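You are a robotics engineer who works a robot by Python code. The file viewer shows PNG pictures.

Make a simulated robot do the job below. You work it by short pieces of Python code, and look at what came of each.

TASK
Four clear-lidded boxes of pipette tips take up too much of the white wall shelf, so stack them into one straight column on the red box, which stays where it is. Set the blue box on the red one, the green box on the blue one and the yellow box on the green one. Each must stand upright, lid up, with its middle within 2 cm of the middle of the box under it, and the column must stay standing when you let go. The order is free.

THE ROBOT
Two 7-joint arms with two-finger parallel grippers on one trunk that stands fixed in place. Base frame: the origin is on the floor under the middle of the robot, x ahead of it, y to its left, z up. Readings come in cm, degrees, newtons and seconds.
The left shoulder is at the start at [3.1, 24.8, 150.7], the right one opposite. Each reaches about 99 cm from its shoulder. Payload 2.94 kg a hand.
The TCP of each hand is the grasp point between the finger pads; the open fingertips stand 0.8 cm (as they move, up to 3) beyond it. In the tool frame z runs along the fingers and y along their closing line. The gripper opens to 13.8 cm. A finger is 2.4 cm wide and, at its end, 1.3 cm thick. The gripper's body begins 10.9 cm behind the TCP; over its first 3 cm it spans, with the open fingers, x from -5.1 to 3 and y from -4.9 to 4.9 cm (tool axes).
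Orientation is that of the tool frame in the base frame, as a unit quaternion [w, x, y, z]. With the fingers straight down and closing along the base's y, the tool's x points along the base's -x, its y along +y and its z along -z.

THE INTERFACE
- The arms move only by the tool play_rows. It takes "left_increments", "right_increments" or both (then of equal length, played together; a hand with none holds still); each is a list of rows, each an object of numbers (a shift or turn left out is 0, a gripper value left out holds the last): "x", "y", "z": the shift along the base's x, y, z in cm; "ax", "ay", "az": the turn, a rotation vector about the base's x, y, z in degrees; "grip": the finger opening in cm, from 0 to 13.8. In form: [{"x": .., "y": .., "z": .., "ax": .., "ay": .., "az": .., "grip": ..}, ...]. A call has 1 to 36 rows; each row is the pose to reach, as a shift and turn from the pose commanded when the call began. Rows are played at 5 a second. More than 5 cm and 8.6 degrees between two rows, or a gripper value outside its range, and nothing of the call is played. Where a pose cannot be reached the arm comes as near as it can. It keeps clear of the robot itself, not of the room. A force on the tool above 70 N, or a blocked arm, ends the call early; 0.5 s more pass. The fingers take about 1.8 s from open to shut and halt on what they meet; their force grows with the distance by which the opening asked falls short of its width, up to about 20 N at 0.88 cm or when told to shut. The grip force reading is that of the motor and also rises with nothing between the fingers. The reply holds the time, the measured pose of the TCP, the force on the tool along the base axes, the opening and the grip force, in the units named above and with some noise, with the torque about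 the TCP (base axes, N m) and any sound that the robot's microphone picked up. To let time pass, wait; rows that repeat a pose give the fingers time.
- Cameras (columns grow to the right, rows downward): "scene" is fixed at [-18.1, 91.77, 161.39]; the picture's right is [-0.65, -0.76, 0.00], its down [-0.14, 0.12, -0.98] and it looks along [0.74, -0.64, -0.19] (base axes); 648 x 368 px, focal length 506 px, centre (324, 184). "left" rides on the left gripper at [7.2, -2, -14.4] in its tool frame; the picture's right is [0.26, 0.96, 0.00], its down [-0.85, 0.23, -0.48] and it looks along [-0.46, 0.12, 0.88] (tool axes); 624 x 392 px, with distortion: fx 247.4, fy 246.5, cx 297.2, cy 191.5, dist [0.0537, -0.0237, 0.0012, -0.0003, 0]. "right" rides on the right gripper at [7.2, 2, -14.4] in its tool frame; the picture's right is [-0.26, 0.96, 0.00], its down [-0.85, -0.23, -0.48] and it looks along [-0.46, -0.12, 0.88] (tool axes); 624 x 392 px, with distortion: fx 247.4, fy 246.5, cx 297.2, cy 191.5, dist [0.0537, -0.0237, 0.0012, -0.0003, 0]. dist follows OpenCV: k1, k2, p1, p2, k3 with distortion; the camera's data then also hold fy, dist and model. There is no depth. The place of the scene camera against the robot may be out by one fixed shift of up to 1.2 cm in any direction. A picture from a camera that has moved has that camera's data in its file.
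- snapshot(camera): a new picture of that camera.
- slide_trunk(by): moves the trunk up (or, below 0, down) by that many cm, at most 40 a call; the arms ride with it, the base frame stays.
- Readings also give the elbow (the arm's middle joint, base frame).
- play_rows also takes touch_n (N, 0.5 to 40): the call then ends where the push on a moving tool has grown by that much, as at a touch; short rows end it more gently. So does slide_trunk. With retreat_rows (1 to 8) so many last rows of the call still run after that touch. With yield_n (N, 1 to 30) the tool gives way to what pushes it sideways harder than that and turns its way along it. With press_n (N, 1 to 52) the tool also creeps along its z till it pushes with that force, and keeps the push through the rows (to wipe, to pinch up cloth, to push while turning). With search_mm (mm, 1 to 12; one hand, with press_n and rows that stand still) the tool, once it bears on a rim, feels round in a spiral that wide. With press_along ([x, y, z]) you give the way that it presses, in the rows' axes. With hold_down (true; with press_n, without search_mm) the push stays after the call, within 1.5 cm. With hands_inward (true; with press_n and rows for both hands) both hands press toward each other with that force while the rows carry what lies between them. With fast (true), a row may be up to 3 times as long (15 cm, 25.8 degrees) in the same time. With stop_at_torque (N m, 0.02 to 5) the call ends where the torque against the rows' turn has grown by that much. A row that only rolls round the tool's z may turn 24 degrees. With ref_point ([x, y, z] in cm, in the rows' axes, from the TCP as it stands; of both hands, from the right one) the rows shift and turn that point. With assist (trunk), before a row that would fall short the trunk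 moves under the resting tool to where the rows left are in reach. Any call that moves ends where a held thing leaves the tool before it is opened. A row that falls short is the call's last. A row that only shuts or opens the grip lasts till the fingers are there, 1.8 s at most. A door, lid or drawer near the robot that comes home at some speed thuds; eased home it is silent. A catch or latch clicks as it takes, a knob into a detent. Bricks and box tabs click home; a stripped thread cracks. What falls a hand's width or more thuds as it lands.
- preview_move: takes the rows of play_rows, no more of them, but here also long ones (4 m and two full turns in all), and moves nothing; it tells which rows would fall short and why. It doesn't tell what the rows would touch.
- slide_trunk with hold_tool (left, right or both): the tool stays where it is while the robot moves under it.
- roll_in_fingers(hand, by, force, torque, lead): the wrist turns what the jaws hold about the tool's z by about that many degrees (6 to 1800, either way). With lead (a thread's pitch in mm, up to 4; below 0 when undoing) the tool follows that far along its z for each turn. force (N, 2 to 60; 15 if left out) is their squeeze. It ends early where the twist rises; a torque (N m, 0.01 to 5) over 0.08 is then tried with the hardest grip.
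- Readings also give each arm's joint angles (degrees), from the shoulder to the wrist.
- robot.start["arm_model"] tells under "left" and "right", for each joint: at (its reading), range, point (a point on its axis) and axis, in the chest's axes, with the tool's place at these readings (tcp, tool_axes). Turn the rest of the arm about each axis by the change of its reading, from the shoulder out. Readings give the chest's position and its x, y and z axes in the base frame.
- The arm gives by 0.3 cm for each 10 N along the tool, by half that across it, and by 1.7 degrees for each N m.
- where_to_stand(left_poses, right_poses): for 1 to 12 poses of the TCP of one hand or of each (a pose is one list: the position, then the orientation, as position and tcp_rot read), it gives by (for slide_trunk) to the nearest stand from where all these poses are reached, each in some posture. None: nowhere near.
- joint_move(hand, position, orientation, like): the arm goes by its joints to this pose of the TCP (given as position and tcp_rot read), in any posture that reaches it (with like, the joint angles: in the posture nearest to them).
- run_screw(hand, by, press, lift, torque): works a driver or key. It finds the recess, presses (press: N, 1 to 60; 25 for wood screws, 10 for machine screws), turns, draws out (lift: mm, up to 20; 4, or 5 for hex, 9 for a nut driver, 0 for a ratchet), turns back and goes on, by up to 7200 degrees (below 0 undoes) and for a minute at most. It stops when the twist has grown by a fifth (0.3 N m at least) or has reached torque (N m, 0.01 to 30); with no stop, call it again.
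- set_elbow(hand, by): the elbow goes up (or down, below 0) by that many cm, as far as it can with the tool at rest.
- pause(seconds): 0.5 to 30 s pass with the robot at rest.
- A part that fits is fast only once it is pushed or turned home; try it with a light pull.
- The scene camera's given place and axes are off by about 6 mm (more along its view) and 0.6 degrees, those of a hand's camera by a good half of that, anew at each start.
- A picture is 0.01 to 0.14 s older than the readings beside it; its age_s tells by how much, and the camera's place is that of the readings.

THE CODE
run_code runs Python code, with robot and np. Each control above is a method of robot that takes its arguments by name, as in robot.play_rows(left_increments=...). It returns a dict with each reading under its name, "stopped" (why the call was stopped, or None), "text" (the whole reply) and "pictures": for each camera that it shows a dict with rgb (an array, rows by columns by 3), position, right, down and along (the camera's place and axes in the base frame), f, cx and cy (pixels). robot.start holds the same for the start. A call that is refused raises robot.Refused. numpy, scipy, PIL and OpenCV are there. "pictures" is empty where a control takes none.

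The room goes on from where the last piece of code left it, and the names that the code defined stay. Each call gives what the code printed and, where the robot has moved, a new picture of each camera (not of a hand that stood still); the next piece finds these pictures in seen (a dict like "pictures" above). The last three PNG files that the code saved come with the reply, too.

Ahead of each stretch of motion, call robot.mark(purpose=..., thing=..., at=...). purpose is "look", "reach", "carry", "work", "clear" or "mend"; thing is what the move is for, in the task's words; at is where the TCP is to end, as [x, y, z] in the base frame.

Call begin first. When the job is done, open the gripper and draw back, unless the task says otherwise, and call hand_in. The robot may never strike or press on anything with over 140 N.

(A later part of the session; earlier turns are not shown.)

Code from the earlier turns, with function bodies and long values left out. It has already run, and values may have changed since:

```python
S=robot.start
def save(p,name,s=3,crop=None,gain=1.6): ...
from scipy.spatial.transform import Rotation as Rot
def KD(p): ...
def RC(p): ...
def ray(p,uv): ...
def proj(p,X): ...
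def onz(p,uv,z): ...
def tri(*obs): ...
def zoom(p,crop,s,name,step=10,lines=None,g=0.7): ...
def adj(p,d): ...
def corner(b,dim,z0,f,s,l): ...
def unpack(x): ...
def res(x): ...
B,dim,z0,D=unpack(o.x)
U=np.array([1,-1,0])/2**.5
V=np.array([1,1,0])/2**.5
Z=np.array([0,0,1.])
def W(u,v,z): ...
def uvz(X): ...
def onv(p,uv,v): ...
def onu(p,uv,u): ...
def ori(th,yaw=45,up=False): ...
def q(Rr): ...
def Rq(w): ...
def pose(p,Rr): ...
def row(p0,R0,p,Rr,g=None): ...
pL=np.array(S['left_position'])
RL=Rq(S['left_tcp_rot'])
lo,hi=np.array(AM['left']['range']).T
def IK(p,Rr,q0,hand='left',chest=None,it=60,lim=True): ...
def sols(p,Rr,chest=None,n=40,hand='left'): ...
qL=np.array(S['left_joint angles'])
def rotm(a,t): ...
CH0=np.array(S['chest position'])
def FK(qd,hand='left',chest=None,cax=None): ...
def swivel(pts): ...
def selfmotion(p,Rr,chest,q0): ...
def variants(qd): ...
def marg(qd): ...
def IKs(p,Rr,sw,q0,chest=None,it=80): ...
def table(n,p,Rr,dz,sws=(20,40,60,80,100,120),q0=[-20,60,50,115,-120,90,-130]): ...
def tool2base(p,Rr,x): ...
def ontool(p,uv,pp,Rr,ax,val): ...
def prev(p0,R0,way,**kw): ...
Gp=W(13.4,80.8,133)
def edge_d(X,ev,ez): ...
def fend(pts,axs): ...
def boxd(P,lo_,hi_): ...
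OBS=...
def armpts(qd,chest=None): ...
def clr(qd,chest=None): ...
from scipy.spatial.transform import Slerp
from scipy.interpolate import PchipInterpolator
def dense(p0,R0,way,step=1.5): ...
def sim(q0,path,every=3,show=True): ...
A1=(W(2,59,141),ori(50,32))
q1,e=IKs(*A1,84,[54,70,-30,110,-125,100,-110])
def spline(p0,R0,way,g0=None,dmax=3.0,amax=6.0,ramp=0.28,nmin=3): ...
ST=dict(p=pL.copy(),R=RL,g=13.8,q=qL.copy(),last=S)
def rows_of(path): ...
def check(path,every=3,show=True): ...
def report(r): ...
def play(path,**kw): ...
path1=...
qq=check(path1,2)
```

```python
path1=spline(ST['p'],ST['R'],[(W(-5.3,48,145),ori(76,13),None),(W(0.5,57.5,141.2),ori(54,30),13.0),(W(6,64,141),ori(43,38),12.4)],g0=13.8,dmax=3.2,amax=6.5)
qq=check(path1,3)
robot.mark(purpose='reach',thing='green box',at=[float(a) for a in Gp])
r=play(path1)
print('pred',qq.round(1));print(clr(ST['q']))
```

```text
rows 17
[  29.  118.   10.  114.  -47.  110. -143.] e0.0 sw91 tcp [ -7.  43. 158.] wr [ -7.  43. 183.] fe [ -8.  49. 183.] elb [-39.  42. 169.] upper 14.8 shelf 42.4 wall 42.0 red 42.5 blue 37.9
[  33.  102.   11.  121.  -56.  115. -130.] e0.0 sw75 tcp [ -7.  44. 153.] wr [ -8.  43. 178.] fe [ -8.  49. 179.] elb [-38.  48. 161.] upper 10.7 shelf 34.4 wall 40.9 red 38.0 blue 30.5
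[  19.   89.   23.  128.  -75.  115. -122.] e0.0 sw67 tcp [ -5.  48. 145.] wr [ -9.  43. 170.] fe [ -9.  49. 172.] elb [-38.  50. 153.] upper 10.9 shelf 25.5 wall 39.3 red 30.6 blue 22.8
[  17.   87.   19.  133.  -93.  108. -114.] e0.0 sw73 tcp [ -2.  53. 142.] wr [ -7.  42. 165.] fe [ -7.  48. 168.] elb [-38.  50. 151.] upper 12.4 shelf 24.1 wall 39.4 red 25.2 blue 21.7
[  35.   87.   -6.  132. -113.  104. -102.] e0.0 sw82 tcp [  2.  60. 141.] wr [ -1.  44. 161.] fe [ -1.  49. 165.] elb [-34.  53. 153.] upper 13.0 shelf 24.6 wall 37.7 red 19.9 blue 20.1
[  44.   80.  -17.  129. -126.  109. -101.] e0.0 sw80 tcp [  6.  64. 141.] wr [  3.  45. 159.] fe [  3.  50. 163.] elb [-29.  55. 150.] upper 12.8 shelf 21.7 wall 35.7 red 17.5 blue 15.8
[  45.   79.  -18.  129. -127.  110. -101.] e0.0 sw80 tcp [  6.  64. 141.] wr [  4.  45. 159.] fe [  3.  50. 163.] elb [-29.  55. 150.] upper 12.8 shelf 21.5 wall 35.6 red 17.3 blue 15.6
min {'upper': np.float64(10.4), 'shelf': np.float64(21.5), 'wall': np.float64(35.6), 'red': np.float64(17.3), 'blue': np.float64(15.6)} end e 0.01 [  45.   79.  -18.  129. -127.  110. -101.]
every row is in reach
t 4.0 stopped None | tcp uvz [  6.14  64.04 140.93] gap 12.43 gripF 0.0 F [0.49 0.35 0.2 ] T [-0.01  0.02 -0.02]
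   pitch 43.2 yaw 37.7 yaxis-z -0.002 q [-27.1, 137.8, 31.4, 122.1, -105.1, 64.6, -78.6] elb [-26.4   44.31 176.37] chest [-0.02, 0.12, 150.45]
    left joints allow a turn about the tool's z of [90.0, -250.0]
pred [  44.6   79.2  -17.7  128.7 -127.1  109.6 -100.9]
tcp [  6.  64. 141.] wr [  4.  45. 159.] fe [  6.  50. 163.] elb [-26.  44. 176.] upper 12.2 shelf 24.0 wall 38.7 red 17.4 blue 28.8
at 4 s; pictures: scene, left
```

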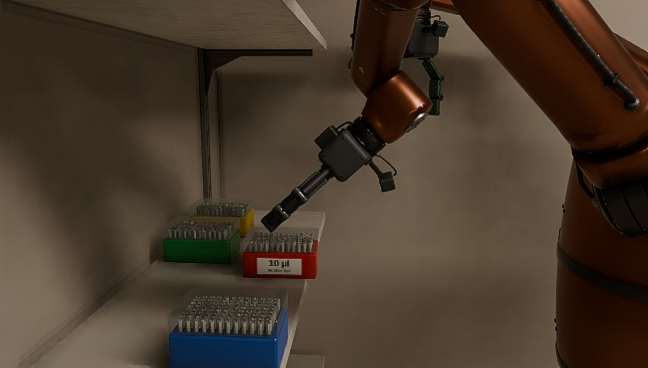

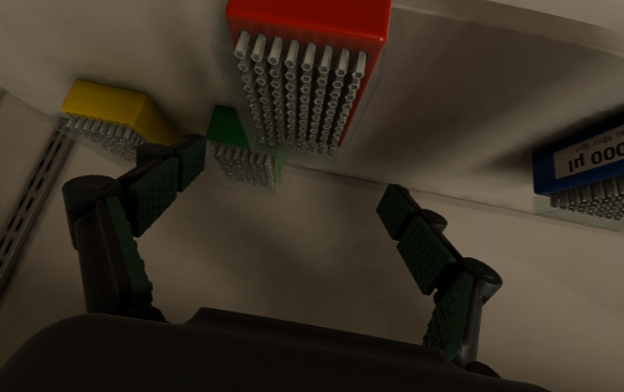

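```python
P1=seen
zoom(P1['scene'],(230,0,470,290),4,'a.png',step=20,g=0.55)
sm=selfmotion(ST['p'],ST['R'],CH0,ST['q'])
for s in sm[::5]: print(round(s[0]),s[1].round(0),'m',marg(s[1]).round(0),uvz(s[2][3]).round(0))
for tp,th,yaw,sw in [(W(13.4,73,141),34,45,95),(W(10,68,141),40,42,95)]:
    qp,e=IKs(tp,ori(th,yaw),sw,[54,70,-30,110,-125,100,-110]);print(uvz(tp),th,qp.round(0),round(e,2))
    for t in np.linspace(0,1,8): print('  ',clr(ST['q']+(qp-ST['q'])*t))
```

```text
133 [ -27.  138.   31.  122. -105.   65.  -78.] m 9.0 [-26.  44. 176.]
150 [ -18.  152.   15.  122. -100.   49.  -74.] m -5.0 [-21.  39. 182.]
171 [-15. 170.   2. 122. -93.  30. -70.] m -23.0 [-13.  32. 186.]
-170 [ -16. -173.   -9.  122.  -82.   12.  -72.] m -150.0 [ -5.  25. 186.]
-164 [ -17. -166.  -16.  124.  -63.    2.  -90.] m -143.0 [ -2.  23. 185.]
-163 [ -17. -166.  -20.  126.  -43.   -2. -112.] m -143.0 [ -2.  23. 185.]
-165 [ -16. -167.  -22.  130.  -23.   -5. -133.] m -144.0 [ -3.  23. 185.]
-167 [ -15. -169.  -22.  134.   -4.   -9. -155.] m -146.0 [ -4.  24. 185.]
-172 [ -14. -173.  -19.  137.   16.  -13. -176.] m -150.0 [ -6.  25. 186.]
-179 [ -13. -180.  -14.  140.   35.  -21.  164.] m -157.0 [ -9.  27. 186.]
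168 [-13. 169.  -7. 142.  50. -33. 146.] m -22.0 [-15.  32. 186.]
150 [-15. 152.   4. 143.  58. -49. 133.] m -5.0 [-22.  38. 182.]
132 [-23. 137.  19. 143.  59. -66. 123.] m 1.0 [-27.  44. 176.]
120 [-40. 128.  38. 142.  58. -76. 118.] m 2.0 [-30.  47. 171.]
112 [-60. 124.  59. 141.  56. -82. 115.] m 3.0 [-31.  49. 167.]
106 [-80. 123.  80. 140.  53. -87. 112.] m -14.0 [-31.  50. 164.]
100 [-101.  124.  101.  140.   50.  -91.  109.] m -35.0 [-32.  51. 161.]
92 [-121.  127.  122.  140.   47.  -97.  105.] m -55.0 [-32.  51. 158.]
81 [-138.  135.  142.  141.   42. -105.   99.] m -72.0 [-31.  52. 152.]
64 [-149.  149.  157.  140.   33. -115.   86.] m -83.0 [-28.  51. 143.]
45 [-152.  165.  165.  138.   19. -124.   70.] m -86.0 [-22.  49. 134.]
28 [-151. -180.  172.  135.    3. -127.   51.] m -157.0 [-15.  45. 129.]
12 [-149. -165.  179.  132.  -13. -126.   32.] m -142.0 [ -8.  40. 126.]
-4 [-145. -151. -172.  128.  -29. -120.   15.] m -128.0 [ -1.  35. 125.]
-22 [-137. -137. -160.  126.  -42. -111.   -1.] m -114.0 [  7.  30. 127.]
-39 [-126. -125. -144.  124.  -52. -100.  -13.] m -102.0 [ 13.  25. 132.]
-54 [-111. -117. -126.  122.  -60.  -88.  -22.] m -94.0 [ 17.  21. 138.]
-67 [ -94. -113. -106.  121.  -66.  -78.  -28.] m -90.0 [ 19.  18. 144.]
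-80 [ -75. -113.  -86.  121.  -71.  -67.  -32.] m -90.0 [ 20.  16. 150.]
-93 [ -58. -116.  -66.  121.  -77.  -56.  -37.] m -93.0 [ 20.  15. 157.]
-108 [ -42. -124.  -47.  121.  -82.  -42.  -40.] m -101.0 [ 18.  14. 165.]
-126 [ -29. -136.  -31.  122.  -89.  -26.  -43.] m -113.0 [ 13.  15. 173.]
-143 [ -22. -149.  -18.  122. -101.   -9.  -38.] m -126.0 [  7.  18. 180.]
-148 [ -20. -154.  -12.  124. -120.   -2.  -19.] m -131.0 [  5.  19. 181.]
-147 [ -20. -154.   -8.  126. -140.    2.    2.] m -131.0 [  5.  19. 181.]
-146 [ -20. -153.   -7.  130. -160.    6.   24.] m -130.0 [  6.  18. 181.]
-143 [ -21. -150.   -7.  134.  180.    9.   46.] m -127.0 [  7.  17. 180.]
-138 [ -22. -146.  -11.  138.  160.   14.   67.] m -123.0 [  8.  16. 178.]
-130 [ -25. -139.  -17.  140.  142.   22.   87.] m -116.0 [ 11.  15. 175.]
-117 [ -32. -129.  -29.  141.  129.   34.  103.] m -106.0 [ 15.  13. 169.]
-101 [ -45. -119.  -44.  141.  123.   49.  115.] m -96.0 [ 19.  13. 161.]
-87 [ -63. -113.  -63.  141.  123.   61.  122.] m -90.0 [ 20.  14. 154.]
-74 [ -82. -110.  -82.  141.  124.   72.  128.] m -87.0 [ 20.  15. 147.]
-61 [-101. -112. -102.  140.  127.   82.  135.] m -89.0 [ 18.  18. 141.]
[ 13.4  73.  141. ] 34 [  73.   76.  -57.  112. -137.  100.  -91.] 0.0
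   tcp [  6.  64. 141.] wr [  4.  45. 159.] fe [  6.  50. 163.] elb [-26.  44. 176.] upper 12.2 shelf 24.0 wall 38.7 red 17.4 blue 28.8
   tcp [ -1.  70. 145.] wr [ -1.  49. 161.] fe [ -0.  53. 166.] elb [-33.  43. 174.] upper 8.5 shelf 25.7 wall 34.1 red 19.3 blue 25.7
   tcp [ -6.  73. 146.] wr [ -4.  52. 161.] fe [ -5.  56. 166.] elb [-37.  44. 170.] upper 5.9 shelf 25.8 wall 30.9 red 20.7 blue 23.3
   tcp [ -7.  75. 144.] wr [ -5.  55. 160.] fe [ -7.  59. 165.] elb [-39.  46. 164.] upper 5.9 shelf 24.2 wall 28.6 red 19.9 blue 21.1
   tcp [ -6.  76. 141.] wr [ -4.  56. 157.] fe [ -5.  60. 162.] elb [-38.  49. 160.] upper 7.7 shelf 21.9 wall 27.3 red 17.0 blue 20.3
   tcp [ -1.  76. 139.] wr [  1.  57. 156.] fe [ -1.  61. 161.] elb [-34.  52. 156.] upper 9.5 shelf 20.1 wall 27.1 red 13.9 blue 22.4
   tcp [  6.  75. 139.] wr [  7.  55. 155.] fe [  6.  59. 160.] elb [-28.  55. 155.] upper 10.2 shelf 19.6 wall 28.4 red 13.1 blue 20.1
   tcp [ 13.  73. 141.] wr [ 13.  52. 155.] fe [ 13.  55. 161.] elb [-21.  57. 156.] upper 10.8 shelf 20.6 wall 31.3 red 14.2 blue 20.8
[ 10.  68. 141.] 40 [  71.   82.  -53.  120. -127.  100.  -90.] 0.02
   tcp [  6.  64. 141.] wr [  4.  45. 159.] fe [  6.  50. 163.] elb [-26.  44. 176.] upper 12.2 shelf 24.0 wall 38.7 red 17.4 blue 28.8
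   tcp [ -0.  68. 145.] wr [ -1.  48. 161.] fe [  0.  52. 166.] elb [-32.  43. 174.] upper 9.4 shelf 25.6 wall 35.2 red 19.2 blue 26.0
   tcp [ -5.  71. 145.] wr [ -4.  50. 161.] fe [ -4.  54. 166.] elb [-36.  43. 171.] upper 7.3 shelf 25.9 wall 33.0 red 20.5 blue 23.8
   tcp [ -6.  72. 144.] wr [ -5.  52. 160.] fe [ -6.  56. 165.] elb [-39.  45. 166.] upper 6.6 shelf 24.7 wall 31.5 red 20.0 blue 22.0
   tcp [ -5.  72. 142.] wr [ -4.  53. 159.] fe [ -5.  57. 164.] elb [-38.  47. 162.] upper 7.3 shelf 23.1 wall 30.9 red 18.1 blue 21.3
   tcp [ -1.  71. 140.] wr [ -1.  53. 158.] fe [ -2.  57. 162.] elb [-36.  50. 159.] upper 8.4 shelf 21.7 wall 31.2 red 15.7 blue 22.6
   tcp [  4.  70. 140.] wr [  4.  51. 157.] fe [  3.  56. 162.] elb [-31.  54. 157.] upper 9.5 shelf 21.3 wall 32.6 red 14.7 blue 22.9
   tcp [ 10.  68. 141.] wr [  9.  48. 158.] fe [  9.  53. 163.] elb [-25.  56. 158.] upper 10.8 shelf 22.4 wall 34.2 red 15.7 blue 22.4
at 4 s; pictures: a.png
```

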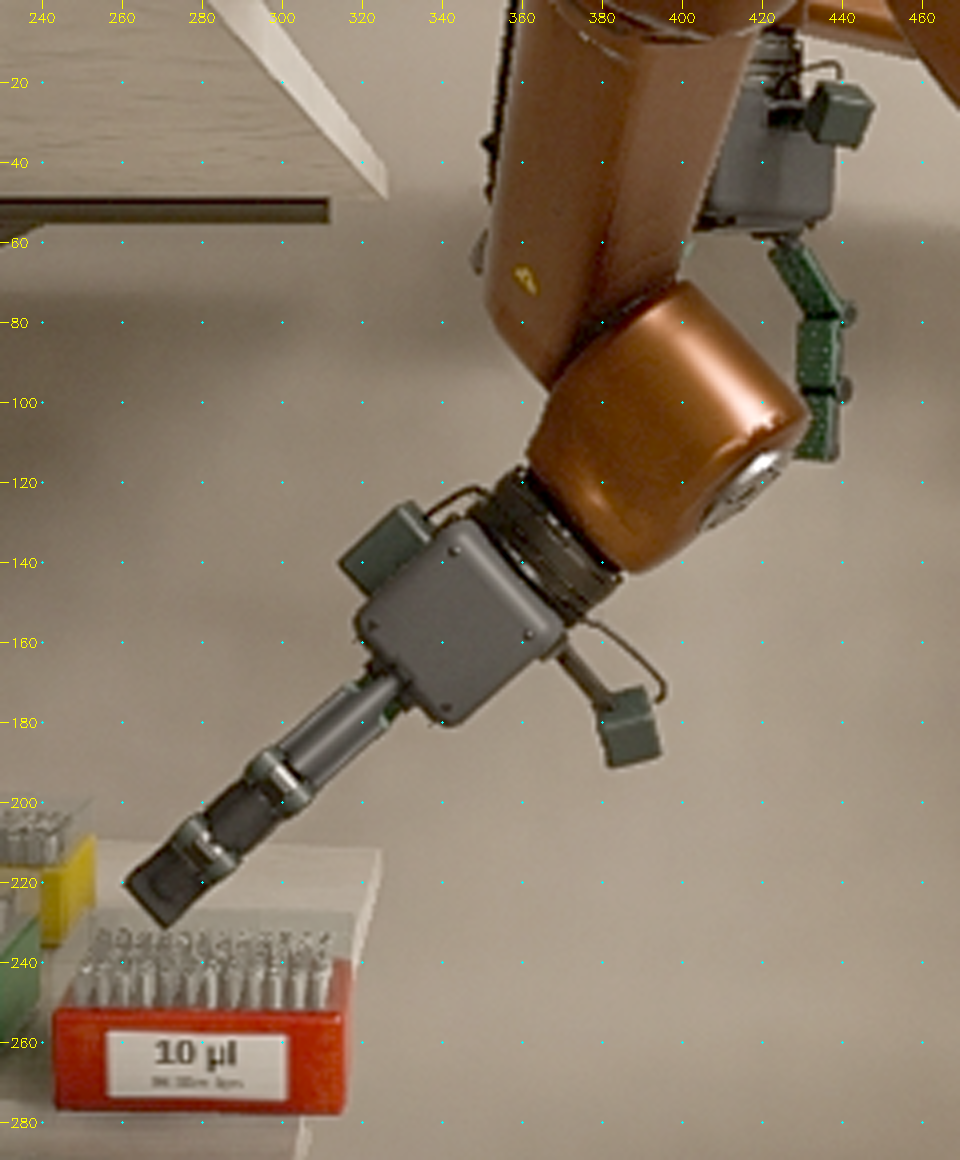

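```python
def handpts(t,Rm,g):
    h=g/2;adv=np.sqrt(max(6.3**2-(h-2.45)**2,0))-4.45
    P=[]
    for sy in(-1,1):
        for x in(-1.3,1.3):
            for y in(h,h+1.4):
                for z in (0.8+adv,-3+adv): P.append([x,sy*y,z])
            P.append([x*1.2,sy*(h+2),-7.6+adv])
        for x in(-3,3):
            for z in(-10.9,-16.5): P.append([x,sy*4.9,z])
        for z in(-11.3,-15.8): P.append([-5.3,sy*3,z])
    for y in(-3.5,-0.5):
        for x,z in((8.4,-13.6),(9.4,-15.8),(6,-14.6),(9.2,-18)): P.append([x,y,z])
    return t+np.array(P)@Rm.T
OBS['green']=((9.2,75.2,129),(17.6,87.4,135.9));OBS['yellow']=((26.2,75.9,129),(34.8,88.3,135.9))
def jclear(qa,qb,g=12.4):
    up=99;hd=99;ar=99
    for t in np.linspace(0,1,21):
        qd=qa+(qb-qa)*t;P=armpts(qd)[0];a,Rm,_,_=FK(qd);H=handpts(a,Rm,g)
        up=min(up,boxd(P,*OBS['upper']));hd=min(hd,*[boxd(H,*OBS[k]) for k in('red','blue','green','shelf')]);ar=min(ar,boxd(P,*OBS['blue']))
    return round(up,1),round(hd,1),round(ar,1)
out=[]
for u,v,z in [(6,64,141),(0,62,139),(-4,64,138),(-4,68,137),(8,66,141),(0,58,139),(-4,60,137),(10,68,141)]:
  for th in(34,42):
    for yaw in (30,40):
      for sw in(75,90):
        qp,e=IKs(W(u,v,z),ori(th,yaw),sw,[54,80,-30,120,-125,100,-100])
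        if e<0.2 and marg(qp)>4: out.append(((u,v,z,th,yaw,sw),jclear(ST['q'],qp),qp.round(0)))
out.sort(key=lambda o:-o[1][0])
for o in out[:40]: print(*o)
```

```text
(0, 62, 139, 42, 30, 90) (np.float64(11.8), np.float64(1.2), np.float64(22.3)) [   8.   94.   11.  137. -120.   90. -103.]
(-4, 64, 138, 42, 40, 90) (np.float64(11.6), np.float64(0.2), np.float64(20.0)) [   1.   93.   16.  135. -124.   95.  -99.]
(0, 62, 139, 42, 30, 75) (np.float64(11.5), np.float64(1.2), np.float64(17.3)) [  11.   80.   15.  138. -126.  102. -113.]
(-4, 64, 138, 42, 30, 90) (np.float64(11.5), np.float64(0.2), np.float64(18.6)) [ -22.   92.   37.  135. -121.   82. -110.]
(-4, 64, 138, 42, 30, 75) (np.float64(11.4), np.float64(0.2), np.float64(18.6)) [  -7.   79.   31.  136. -125.   94. -119.]
(-4, 64, 138, 42, 40, 75) (np.float64(11.4), np.float64(0.2), np.float64(17.4)) [   6.   79.   19.  136. -130.  106. -109.]
(0, 62, 139, 42, 40, 90) (np.float64(11.3), np.float64(1.2), np.float64(21.9)) [  32.   92.  -11.  137. -122.  102.  -93.]
(-4, 68, 137, 34, 30, 90) (np.float64(11.3), np.float64(0.0), np.float64(15.5)) [ -21.   89.   32.  134. -134.   77. -110.]
(-4, 68, 137, 34, 40, 90) (np.float64(11.3), np.float64(0.0), np.float64(17.2)) [  -1.   90.   13.  135. -137.   91. -100.]
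(-4, 68, 137, 34, 30, 75) (np.float64(11.2), np.float64(0.0), np.float64(15.5)) [ -11.   76.   30.  135. -137.   86. -121.]
(-4, 68, 137, 34, 40, 75) (np.float64(11.2), np.float64(0.0), np.float64(15.5)) [   1.   76.   18.  136. -143.   99. -112.]
(6, 64, 141, 34, 30, 75) (np.float64(10.8), np.float64(3.2), np.float64(12.9)) [  29.   76.   -3.  136. -138.  105. -111.]
(6, 64, 141, 34, 30, 90) (np.float64(10.8), np.float64(3.2), np.float64(20.6)) [  40.   89.  -20.  136. -131.   96.  -99.]
(-4, 68, 137, 42, 30, 90) (np.float64(10.8), np.float64(0.0), np.float64(16.5)) [ -19.   91.   31.  129. -123.   78. -114.]
(-4, 68, 137, 42, 40, 90) (np.float64(10.6), np.float64(0.0), np.float64(18.0)) [   1.   92.   14.  129. -126.   89. -103.]
(-4, 68, 137, 42, 30, 75) (np.float64(10.2), np.float64(0.0), np.float64(16.5)) [  -7.   79.   28.  130. -128.   89. -123.]
(-4, 68, 137, 42, 40, 75) (np.float64(10.1), np.float64(0.0), np.float64(16.2)) [   4.   79.   18.  130. -133.  100. -113.]
(6, 64, 141, 34, 40, 90) (np.float64(10.0), np.float64(2.8), np.float64(18.9)) [  54.   83.  -33.  134. -134.  108.  -91.]
(8, 66, 141, 34, 30, 75) (np.float64(9.8), np.float64(3.2), np.float64(12.0)) [  33.   74.   -8.  132. -140.  103. -112.]
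(8, 66, 141, 34, 30, 90) (np.float64(9.7), np.float64(3.2), np.float64(19.8)) [  46.   87.  -27.  132. -133.   94. -100.]
(6, 64, 141, 42, 30, 75) (np.float64(9.4), np.float64(3.2), np.float64(14.0)) [  34.   77.   -5.  131. -128.  105. -111.]
(6, 64, 141, 42, 30, 90) (np.float64(9.3), np.float64(3.2), np.float64(22.1)) [  45.   90.  -24.  130. -121.   94. -102.]
(8, 66, 141, 34, 40, 90) (np.float64(9.0), np.float64(2.7), np.float64(18.6)) [  57.   82.  -37.  130. -135.  106.  -92.]
(6, 64, 141, 42, 40, 90) (np.float64(8.7), np.float64(3.0), np.float64(20.7)) [  57.   86.  -35.  129. -124.  104.  -92.]
(10, 68, 141, 34, 30, 75) (np.float64(8.7), np.float64(3.1), np.float64(11.3)) [  37.   73.  -12.  128. -141.  101. -113.]
(10, 68, 141, 34, 30, 90) (np.float64(8.6), np.float64(3.0), np.float64(19.1)) [  51.   85.  -32.  127. -134.   93. -101.]
(8, 66, 141, 42, 30, 75) (np.float64(8.2), np.float64(3.2), np.float64(13.1)) [  38.   76.  -10.  126. -130.  104. -113.]
(8, 66, 141, 42, 30, 90) (np.float64(8.0), np.float64(3.2), np.float64(21.2)) [  51.   88.  -30.  126. -123.   92. -103.]
(10, 68, 141, 34, 40, 90) (np.float64(7.9), np.float64(2.5), np.float64(18.4)) [  60.   80.  -41.  125. -137.  104.  -94.]
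(8, 66, 141, 42, 40, 90) (np.float64(7.5), np.float64(2.9), np.float64(20.3)) [  60.   83.  -39.  124. -125.  103.  -94.]
(10, 68, 141, 42, 30, 75) (np.float64(7.0), np.float64(3.1), np.float64(12.6)) [  42.   75.  -14.  122. -132.  102. -114.]
(10, 68, 141, 42, 30, 90) (np.float64(6.8), np.float64(3.0), np.float64(20.6)) [  56.   86.  -36.  122. -124.   91. -105.]
(10, 68, 141, 42, 40, 90) (np.float64(6.4), np.float64(2.8), np.float64(20.0)) [  63.   81.  -43.  119. -127.  101.  -96.]
at 4 s; pictures: none, as the robot has not moved
```

```python
A=(W(8,66,141.6),ori(34,31))
qp,e=IKs(*A,86,[46,87,-27,132,-133,94,-100]);print(qp,e,jclear(ST['q'],qp))
robot.mark(purpose='reach',thing='green box',at=[float(a) for a in Gp])
r=robot.joint_move(hand='left',position=[float(a) for a in A[0]],orientation=q(A[1]),like=[float(a) for a in qp])
ST['p'],ST['R'],ST['q']=A[0],A[1],np.array(r['left_joint angles']);report(r);print(clr(ST['q']),swivel(FK(ST['q'])[2]))
```

```text
[  43.29   83.53  -21.36  131.39 -134.07   98.19 -102.44] 0.001762290624052424 (np.float64(9.6), np.float64(3.2), np.float64(17.7))
t 7.5 stopped None | tcp uvz [  8.03  66.04 141.56] gap 12.43 gripF 0.0 F [-0.64  0.64  0.2 ] T [ 0.01  0.01 -0.03]
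   pitch 34.1 yaw 31.0 yaxis-z -0.001 q [45.0, 85.0, -23.1, 131.3, -132.9, 97.4, -101.4] elb [-30.84  54.11 152.38] chest [0.16, 0.04, 150.13]
tcp [  8.  66. 142.] wr [  3.  45. 156.] fe [  2.  49. 162.] elb [-31.  54. 153.] upper 14.2 shelf 22.8 wall 36.5 red 16.2 blue 18.7 green 27.1 yellow 34.8 87.38185542367322
at 8 s; pictures: scene, left
```

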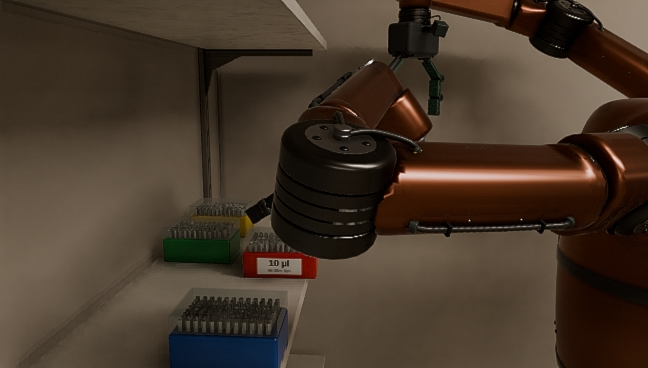

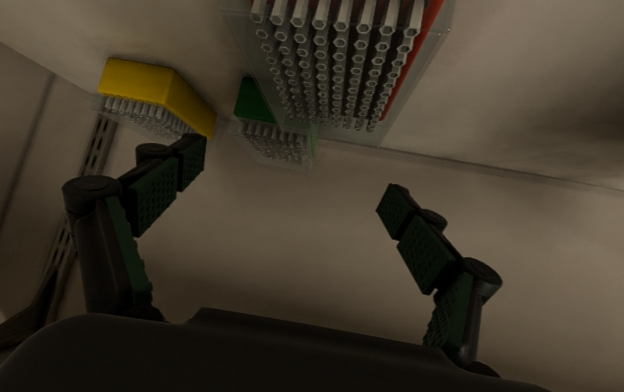

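```python
P2=seen
path=spline(ST['p'],ST['R'],[(W(11.6,70.5,141),ori(34,39),None),(W(13.4,74.5,139.6),ori(35),11.6)],g0=12.4,dmax=2.8,amax=5)
qq=check(path,3)
print('hand clr',min(min(boxd(handpts(w[0],w[1].as_matrix(),w[2]),*OBS[k]) for k in('red','green','shelf')) for w in path))
robot.mark(purpose='reach',thing='green box',at=[float(a) for a in Gp])
r=play(path)
print('pred',qq.round(1));print(clr(ST['q']),swivel(FK(ST['q'])[2]))
```

```text
rows 6
[  46.   83.  -25.  130. -135.   99. -102.] e0.0 sw86 tcp [  9.  67. 142.] wr [  4.  46. 156.] fe [  3.  50. 161.] elb [-30.  55. 152.] upper 14.2 shelf 22.3 wall 36.0 red 15.6 blue 17.5 green 26.3 yellow 33.7
[  53.   72.  -32.  117. -145.  105. -103.] e0.0 sw81 tcp [ 12.  72. 141.] wr [ 11.  51. 155.] fe [ 10.  54. 160.] elb [-23.  57. 149.] upper 11.6 shelf 19.8 wall 32.2 red 13.7 blue 13.5 green 21.4 yellow 26.4
[  55.   68.  -33.  110. -148.  105. -103.] e0.0 sw80 tcp [ 13.  74. 140.] wr [ 13.  53. 154.] fe [ 12.  57. 160.] elb [-21.  57. 148.] upper 11.2 shelf 19.0 wall 29.6 red 13.0 blue 12.7 green 18.9 yellow 23.2
min {'upper': np.float64(11.2), 'shelf': np.float64(19.0), 'wall': np.float64(29.6), 'red': np.float64(13.0), 'blue': np.float64(12.7), 'green': np.float64(18.9), 'yellow': np.float64(23.2)} end e 0.02 [  55.   68.  -33.  110. -148.  105. -103.]
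every row is in reach
hand clr 2.3124852882418536
t 9.5 stopped None | tcp uvz [ 13.46  74.49 139.65] gap 11.61 gripF 0.1 F [-0.35 -0.92 -0.3 ] T [0.01 0.02 0.  ]
   pitch 35.1 yaw 44.8 yaxis-z 0.002 q [61.0, 72.3, -42.2, 109.9, -142.7, 102.1, -99.0] elb [-21.31  57.21 151.33] chest [0.18, 0.03, 150.12]
    left joints allow a turn about the tool's z of [80.0, -290.0]
pred [  54.9   68.3  -33.5  110.4 -147.6  105.3 -103.3]
tcp [ 13.  75. 140.] wr [ 13.  53. 155.] fe [ 12.  57. 160.] elb [-21.  57. 151.] upper 10.7 shelf 19.7 wall 29.6 red 13.3 blue 15.9 green 19.1 yellow 23.5 86.34622115647475
at 10 s; pictures: scene, left
```

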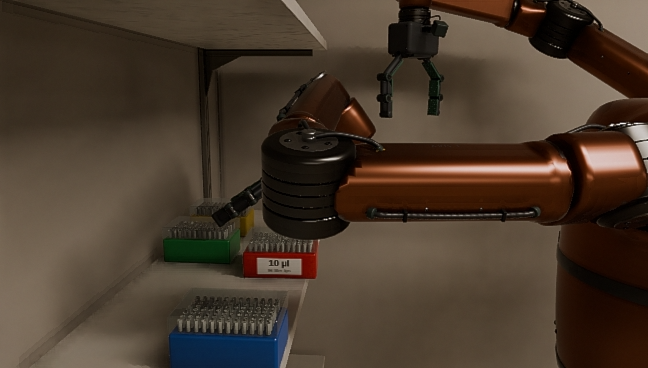

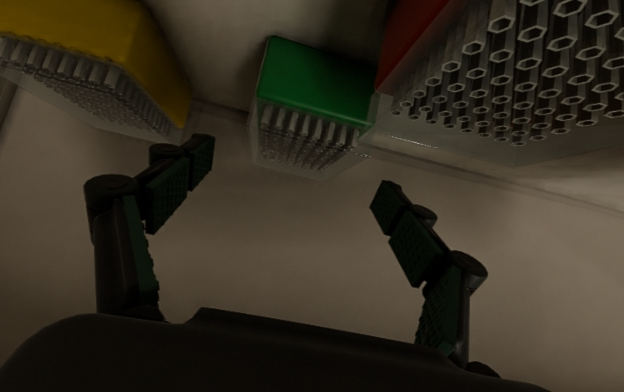

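```python
P3=seen
def boxlines(b,zb,col,dim_=None):
    d=dim if dim_ is None else dim_;Ls=[]
    cs=[(-1,-1),(-1,1),(1,1),(1,-1)]
    for i in range(4):
        for l in (0,1,2): Ls.append((corner(b,d,zb,*cs[i],l),corner(b,d,zb,*cs[(i+1)%4],l),col))
        Ls.append((corner(b,d,zb,*cs[i],0),corner(b,d,zb,*cs[i],2),col))
    return Ls
def alll(keys): 
    Ls=[]
    for k in keys: Ls+=boxlines(B[k],z0,(0,255,255))
    return Ls
zoom(P3['left'],(0,0,420,210),4,'a.png',step=20,lines=alll('gy'),g=0.45)
zoom(P3['left'],(230,20,400,200),7,'b.png',step=10,g=0.45)
zoom(P2['left'],(70,0,470,200),4,'c.png',step=20,lines=alll('gyr'),g=0.45)
```

```text
at 10 s; pictures: a.png, b.png, c.png
```

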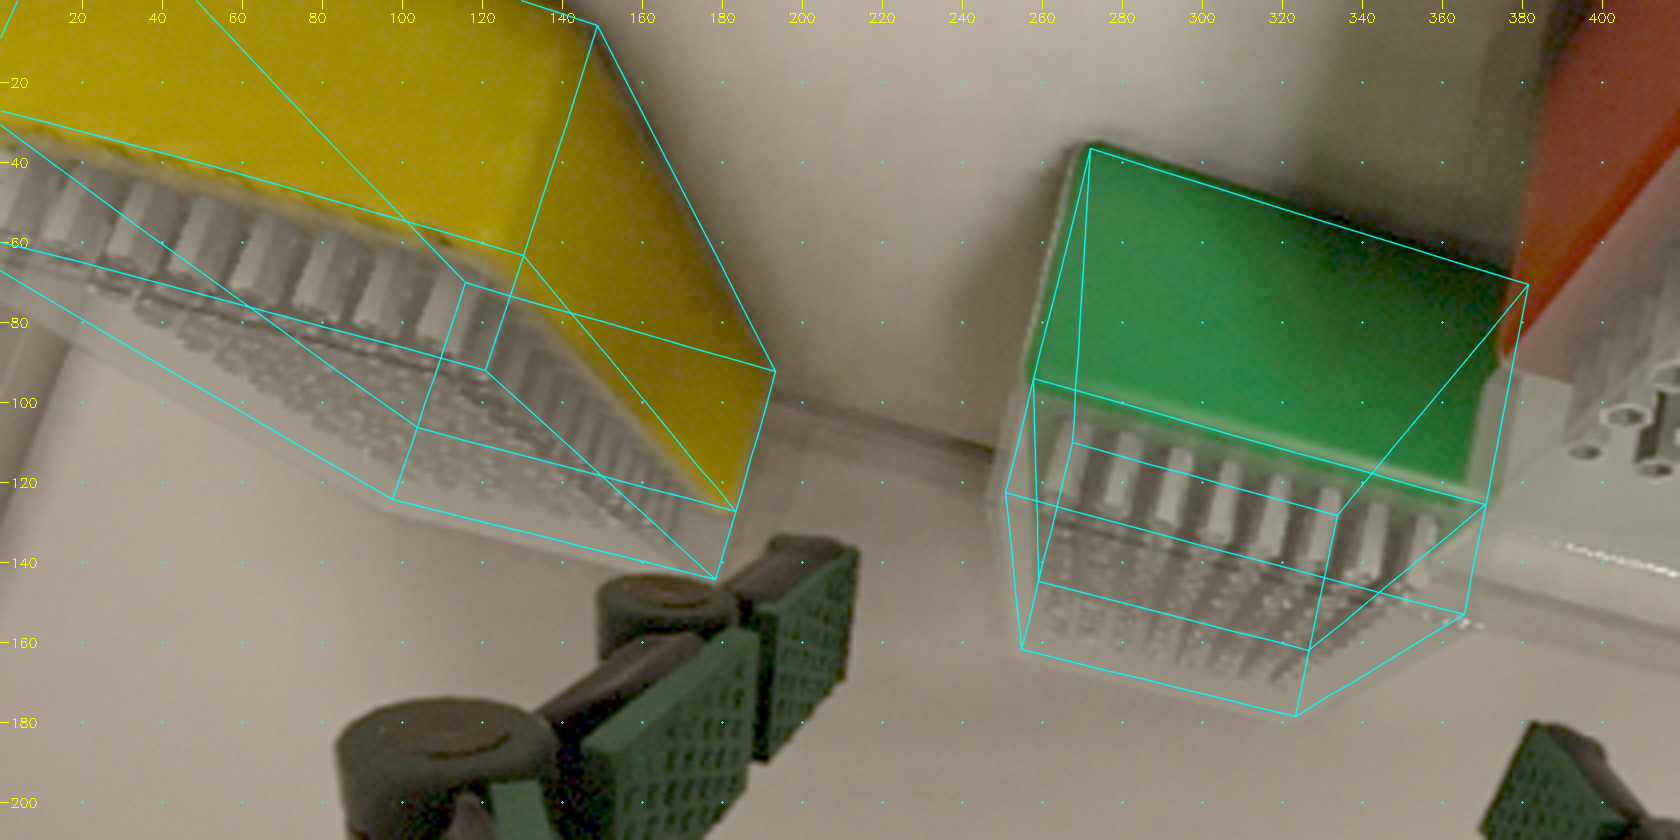

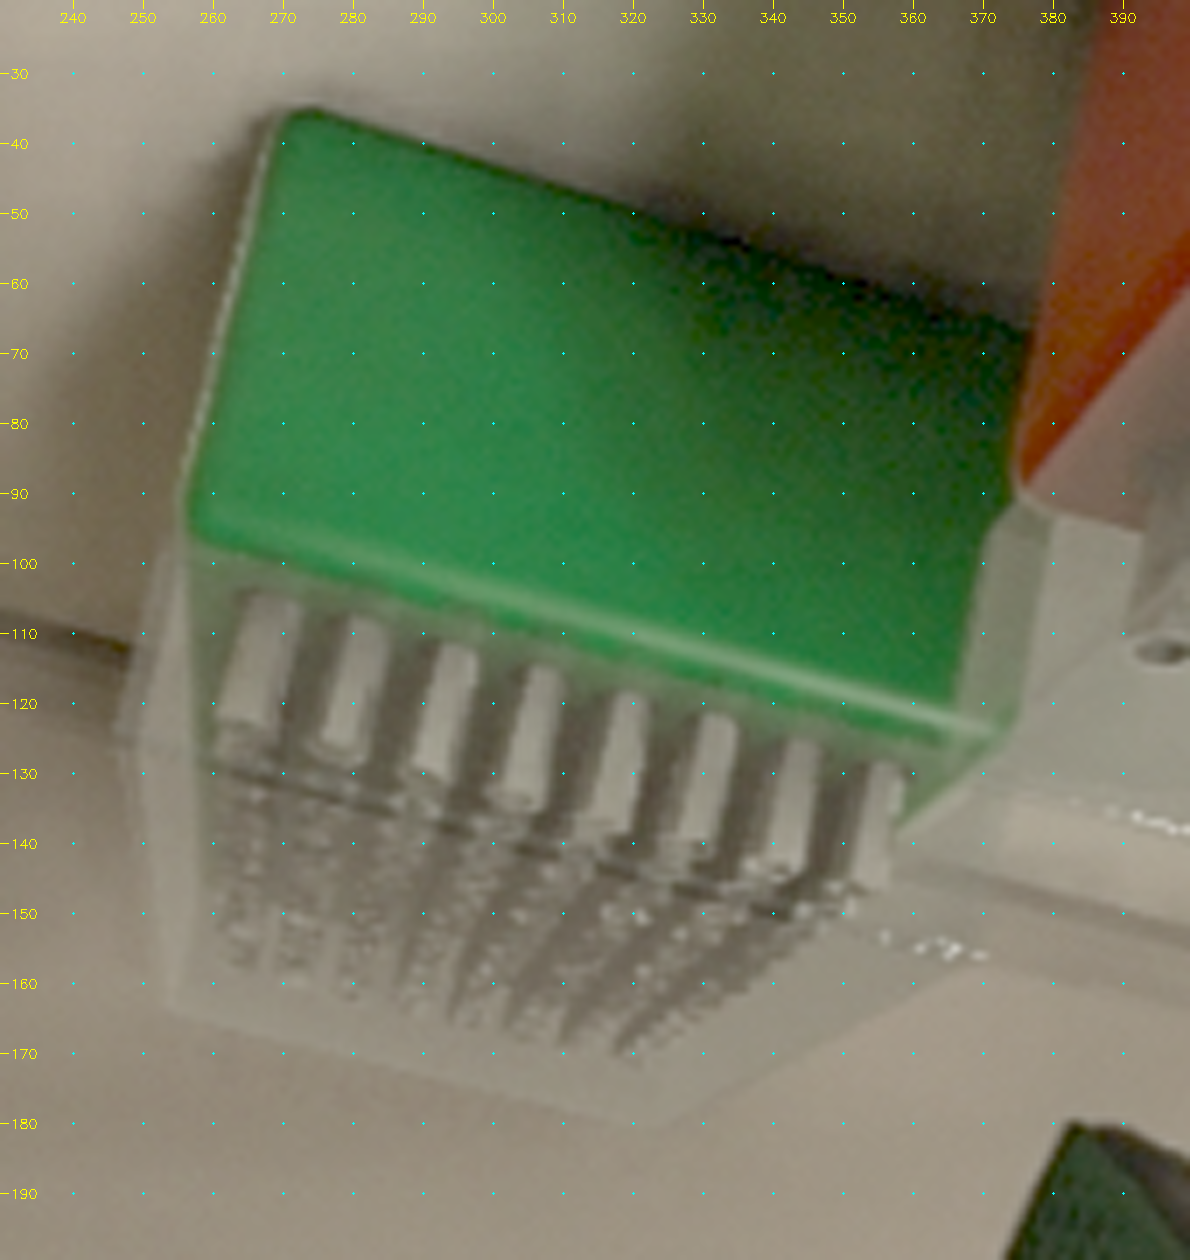

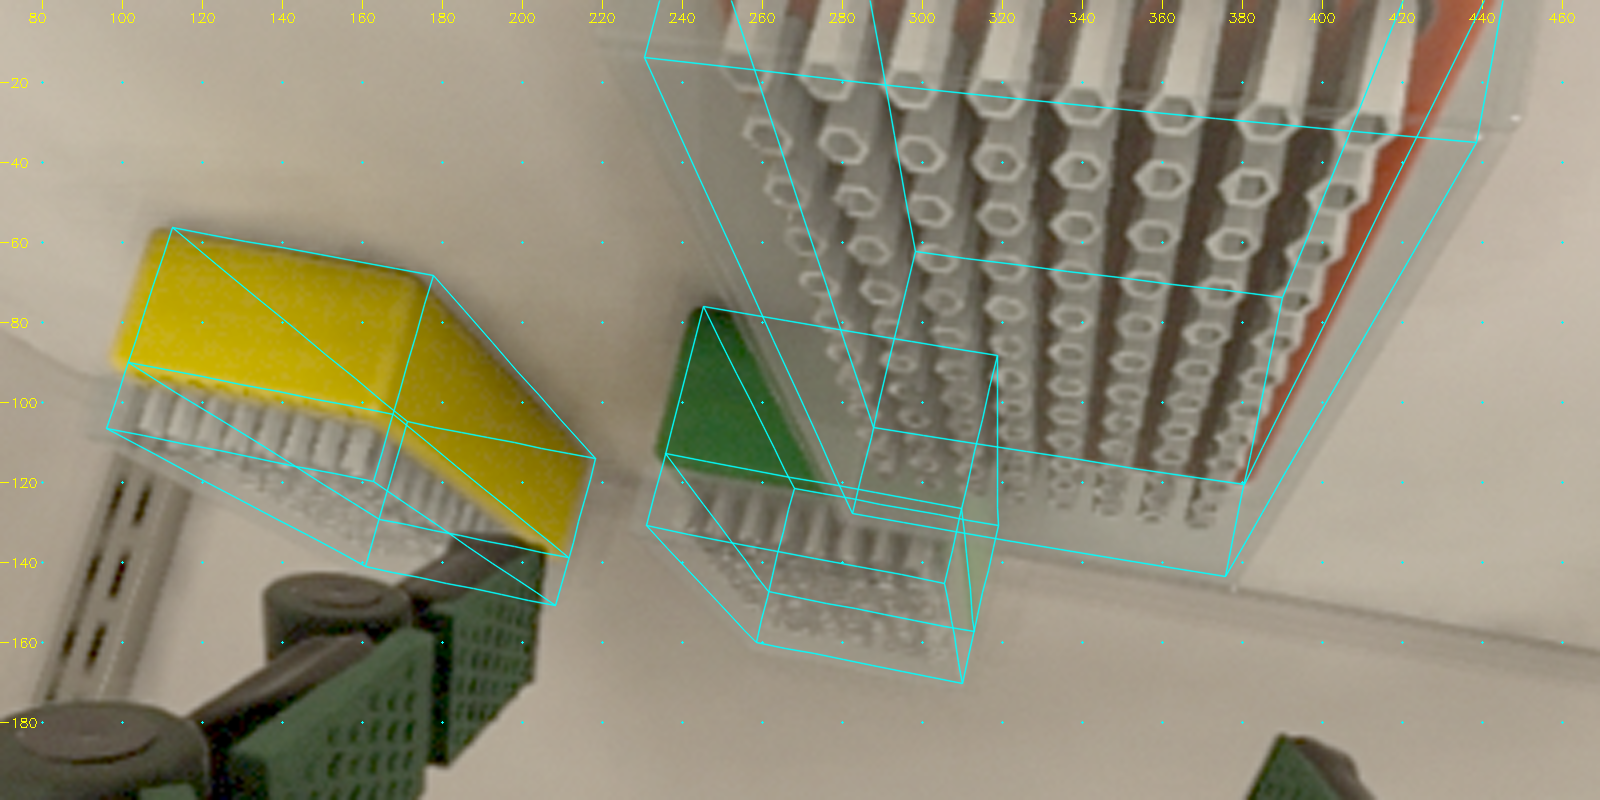

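```python
OBS['red']=((2.6,58.8,129),(11.8,71.7,136.0))
Gp=W(13.45,81.0,133.0)
path=spline(ST['p'],ST['R'],[(W(13.45,78,136.4),ori(40.5),11.0),(Gp,ori(44),10.4)],g0=11.6,dmax=2.0,amax=4)
qq=check(path,3)
print('hand clr',[round(min(boxd(handpts(w[0],w[1].as_matrix(),w[2]),*OBS[k]) for k in('red','shelf')),1) for w in path])
robot.mark(purpose='reach',thing='green box',at=[float(a) for a in Gp])
r=play(path+[(Gp,ori(44),7.4)])
print(clr(ST['q']),swivel(FK(ST['q'])[2]))
```

```text
rows 7
[  61.   72.  -42.  109. -143.  101.  -99.] e0.0 sw86 tcp [ 13.  75. 139.] wr [ 13.  54. 154.] fe [ 12.  58. 160.] elb [-21.  57. 151.] upper 11.0 shelf 19.2 wall 29.1 red 12.7 blue 15.6 green 18.4 yellow 22.8
[  58.   71.  -42.  100. -140.   94. -103.] e0.0 sw85 tcp [ 13.  79. 136.] wr [ 13.  59. 153.] fe [ 12.  63. 158.] elb [-21.  57. 150.] upper 12.6 shelf 17.0 wall 24.5 red 10.5 blue 14.5 green 13.6 yellow 19.0
[  57.   70.  -42.   94. -139.   90. -106.] e0.0 sw85 tcp [ 13.  81. 133.] wr [ 13.  63. 151.] fe [ 12.  67. 155.] elb [-21.  57. 149.] upper 14.8 shelf 14.7 wall 21.5 red 8.3 blue 13.4 green 10.0 yellow 16.5
min {'upper': np.float64(11.0), 'shelf': np.float64(14.7), 'wall': np.float64(21.5), 'red': np.float64(8.3), 'blue': np.float64(13.4), 'green': np.float64(10.0), 'yellow': np.float64(16.5)} end e 0.01 [  57.   70.  -42.   94. -139.   90. -106.]
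every row is in reach
hand clr [np.float64(3.5), np.float64(3.2), np.float64(3.5), np.float64(3.1), np.float64(2.7), np.float64(1.7), np.float64(1.3)]
t 12.6 stopped None | tcp uvz [ 13.39  80.97 133.06] gap 8.39 gripF 19.7 F [ 0.    0.14 -0.4 ] T [-0.01 -0.01 -0.01]
   pitch 44.0 yaw 44.8 yaxis-z -0.004 q [57.2, 70.3, -42.6, 94.3, -138.6, 89.9, -105.5] elb [-21.14  57.06 148.94] chest [0.19, 0.06, 150.12]
    left joints allow a turn about the tool's z of [70.0, -300.0]
tcp [ 13.  81. 133.] wr [ 13.  62. 151.] fe [ 12.  67. 156.] elb [-21.  57. 149.] upper 14.5 shelf 15.1 wall 21.7 red 8.6 blue 13.8 green 10.4 yellow 16.8 85.35491780443496
at 13 s; pictures: scene, left
```

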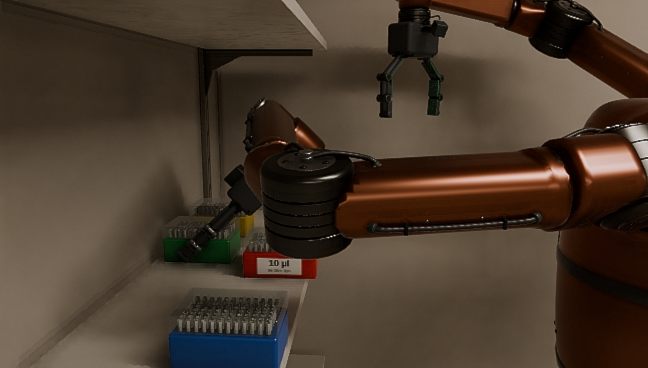

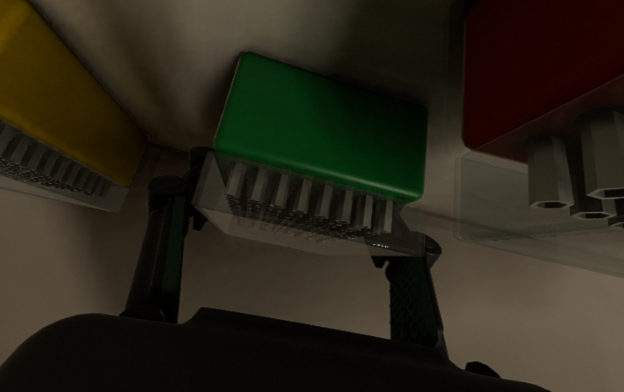

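```python
P4=seen
pathB=spline(*A,[(W(11.6,70.5,141),ori(34,39),None),(W(13.4,74.5,139.6),ori(35),11.6)],g0=12.4,dmax=2.8,amax=5)
DATA=[(qL,(pL,RL),path1,[-27.1,137.8,31.4,122.1,-105.1,64.6,-78.6]),
      ([45.0,85.0,-23.1,131.3,-132.9,97.4,-101.4],A,pathB,[61.0,72.3,-42.2,109.9,-142.7,102.1,-99.0]),
      ([61.0,72.3,-42.2,109.9,-142.7,102.1,-99.0],(pathB[-1][0],pathB[-1][1]),path,[57.2,70.3,-42.6,94.3,-138.6,89.9,-105.5])]
POL=dict(k=0.3,m0=15)
def step(qd,p,Rr,k,m0):
    t,Rm,pts,axs=FK(qd);J=np.r_[np.cross(axs,t-pts).T,30*axs.T];n=np.linalg.svd(J)[2][-1]
    g=np.maximum(0,m0-(qd-lo))-np.maximum(0,m0-(hi-qd))
    return IK(p,Rr,qd+np.clip(k*(n@g),-8,8)*n,it=30)
def run(q0,path,k,m0):
    qd=np.array(q0,float);out=[]
    for w in path: qd,e=step(qd,w[0],w[1],k,m0);out.append((qd,e))
    return out
for m0 in (10,15,20,30):
    for k in (0.2,0.5,1,2):
        print(m0,k,[np.abs(run(d[0],d[2],k,m0)[-1][0]-d[3]).max().round(1) for d in DATA])
```

```text
10 0.2 [np.float64(72.9), np.float64(8.7), np.float64(0.5)]
10 0.5 [np.float64(74.1), np.float64(8.7), np.float64(0.5)]
10 1 [np.float64(75.0), np.float64(8.6), np.float64(0.5)]
10 2 [np.float64(3.9), np.float64(8.5), np.float64(0.5)]
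15 0.2 [np.float64(74.0), np.float64(8.2), np.float64(0.5)]
15 0.5 [np.float64(75.8), np.float64(7.5), np.float64(0.5)]
15 1 [np.float64(2.8), np.float64(6.3), np.float64(0.5)]
15 2 [np.float64(81.7), np.float64(4.2), np.float64(0.8)]
20 0.2 [np.float64(75.2), np.float64(7.3), np.float64(0.5)]
20 0.5 [np.float64(3.4), np.float64(5.4), np.float64(1.2)]
20 1 [np.float64(0.9), np.float64(2.7), np.float64(2.6)]
20 2 [np.float64(83.8), np.float64(2.1), np.float64(5.0)]
30 0.2 [np.float64(76.9), np.float64(4.5), np.float64(4.0)]
30 0.5 [np.float64(1.6), np.float64(1.1), np.float64(9.0)]
30 1 [np.float64(90.6), np.float64(8.6), np.float64(14.5)]
30 2 [np.float64(95.8), np.float64(19.0), np.float64(19.7)]
at 13 s; pictures: none, as the robot has not moved
```

```python
HB=6.58
def heldpts(p,Rr,loc): return p+Rr.apply(loc)
def boxcloud(c,yaw,zb,h=HB,l=12.6,w=8.7):
    a=np.array([np.cos(np.radians(yaw)),np.sin(np.radians(yaw)),0]);b=np.array([a[1],-a[0],0])
    return np.array([[c[0],c[1],zb]+a*i*l/2+b*j*w/2+Z*k*h for i in np.linspace(-1,1,7) for j in np.linspace(-1,1,5) for k in(0,0.5,1)])
def elbowcloud(qd):
    t,Rm,pts,axs=FK(qd);a=axs[3];b=np.cross(a,[1,0,0.1]);b/=np.linalg.norm(b);c=np.cross(a,b)
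    return np.array([pts[3]+a*s*5.5+6*(b*np.cos(f)+c*np.sin(f)) for s in(-1,1) for f in np.arange(0,6.28,0.4)])
def plan(path,loc=None,keys=('red','blue','yellow','shelf','upper','wall'),every=2,q0=None,pv=True):
    q0=ST['q'] if q0 is None else q0
    print('rows',len(path))
    for k,m0 in((1,20),(0,20)):
        o=run(q0,path,k,m0);mn={}
        for i,((qd,e),w) in enumerate(zip(o,path)):
            P=armpts(qd)[0][5:];H=handpts(w[0],w[1].as_matrix(),max(w[2] or 8.6,8.6));E=elbowcloud(qd)
            d={'arm':min((boxd(P,*OBS[a])-4.5,a) for a in keys),'elb':min((boxd(E,*OBS[a]),a) for a in keys),'hand':min((boxd(H,*OBS[a]),a) for a in keys)}
            if loc is not None: d['box']=min((boxd(heldpts(w[0],w[1],loc),*OBS[a]),a) for a in keys)
            for a in d: mn[a]=min(mn.get(a,(99,'')),d[a])
            if k and(i%every==0 or i==len(path)-1): print(uvz(w[0]).round(1),qd.round(0),'e%.1f sw%.0f'%(e,swivel(FK(qd)[2])),'elb',uvz(FK(qd)[2][3]).round(0),' '.join('%s %.1f(%s)'%(a,*d[a]) for a in d))
        print(' policy',k,'min',' '.join('%s %.1f(%s)'%(a,*mn[a]) for a in mn),'end',o[-1][0].round(0),'maxerr %.1f'%max(x[1] for x in o))
        if k: qe=o[-1][0]
    if pv: print(robot.preview_move(left_increments=rows_of(path))['text'])
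    return qe
OBS['blue']=((-26.4,60.5,129),(-17.6,73.1,136.0))
locG=ST['R'].inv().apply(boxcloud(B['g'],45,z0)-ST['p'])
Rg=ori(44,45.3)
pathG=spline(ST['p'],ST['R'],[(W(12.8,81,136.0),ori(44),None),(W(2,80,137),ori(44),None),(W(-6,73.5,139.3),ori(44),None),(W(-12.5,67.8,141.4),Rg,None),(W(-22,66.5,141.0),Rg,None)],g0=7.4,dmax=2.6,amax=5,ramp=0.22)
qe=plan(pathG,locG)
```

```text
rows 22
[ 13.4  81.  133.4] [  57.   70.  -43.   94. -139.   90. -106.] e0.0 sw85 elb [-21.  57. 149.] arm 4.1(red) elb 6.7(blue) hand 1.4(shelf) box 0.3(shelf)
[ 13.1  81.  135.5] [  59.   71.  -42.   94. -137.   91. -107.] e0.0 sw85 elb [-21.  57. 150.] arm 6.2(red) elb 7.6(blue) hand 3.4(red) box 2.5(shelf)
[  9.   80.8 136.6] [  56.   78.  -40.   98. -133.   90. -107.] e0.0 sw87 elb [-25.  56. 152.] arm 6.8(upper) elb 9.8(blue) hand 4.0(red) box 3.1(red)
[  4.1  80.3 136.8] [  50.   85.  -38.  103. -129.   86. -107.] e0.0 sw91 elb [-30.  54. 154.] arm 6.5(upper) elb 10.4(upper) hand 4.2(red) box 2.6(red)
[ -0.4  78.9 137.5] [  45.   94.  -36.  108. -124.   81. -105.] e0.0 sw96 elb [-34.  52. 157.] arm 5.8(upper) elb 8.1(upper) hand 4.9(red) box 1.2(red)
[ -3.9  75.6 138.6] [  41.  104.  -34.  115. -119.   77. -101.] e0.0 sw103 elb [-37.  49. 161.] arm 4.6(upper) elb 8.1(upper) hand 3.4(red) box 2.2(red)
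[ -7.3  72.3 139.8] [  38.  115.  -35.  122. -114.   70.  -98.] e0.0 sw111 elb [-40.  44. 166.] arm 3.7(upper) elb 11.7(upper) hand 4.6(red) box 5.6(red)
[-10.5  68.9 141.1] [  39.  127.  -39.  128. -109.   63.  -96.] e0.0 sw119 elb [-41.  39. 171.] arm 4.2(upper) elb 14.6(upper) hand 2.9(blue) box 3.0(blue)
[-15.   67.2 141.4] [  42.  138.  -49.  131. -106.   52.  -98.] e0.0 sw126 elb [-42.  33. 174.] arm 5.2(upper) elb 20.8(upper) hand 2.8(blue) box 1.8(blue)
[-19.4  66.6 141.2] [  48.  145.  -60.  132. -105.   45. -105.] e0.0 sw126 elb [-43.  28. 175.] arm 5.9(upper) elb 25.6(upper) hand 2.6(blue) box 1.6(blue)
[-21.6  66.5 141. ] [  53.  147.  -67.  131. -105.   43. -109.] e0.0 sw124 elb [-44.  26. 174.] arm 6.3(upper) elb 27.6(upper) hand 2.5(blue) box 1.4(blue)
[-22.   66.5 141. ] [  55.  147.  -69.  131. -105.   44. -110.] e0.0 sw123 elb [-45.  26. 173.] arm 6.3(upper) elb 27.8(upper) hand 2.4(blue) box 1.4(blue)
 policy 1 min arm 3.7(upper) elb 6.7(blue) hand 1.4(shelf) box 0.3(shelf) end [  55.  147.  -69.  131. -105.   44. -110.] maxerr 0.0
 policy 0 min arm 3.7(upper) elb 6.7(blue) hand 1.4(shelf) box 0.3(shelf) end [  51.  147.  -67.  131. -105.   41. -109.] maxerr 0.5
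every row is in reach
at 13 s; pictures: scene
```

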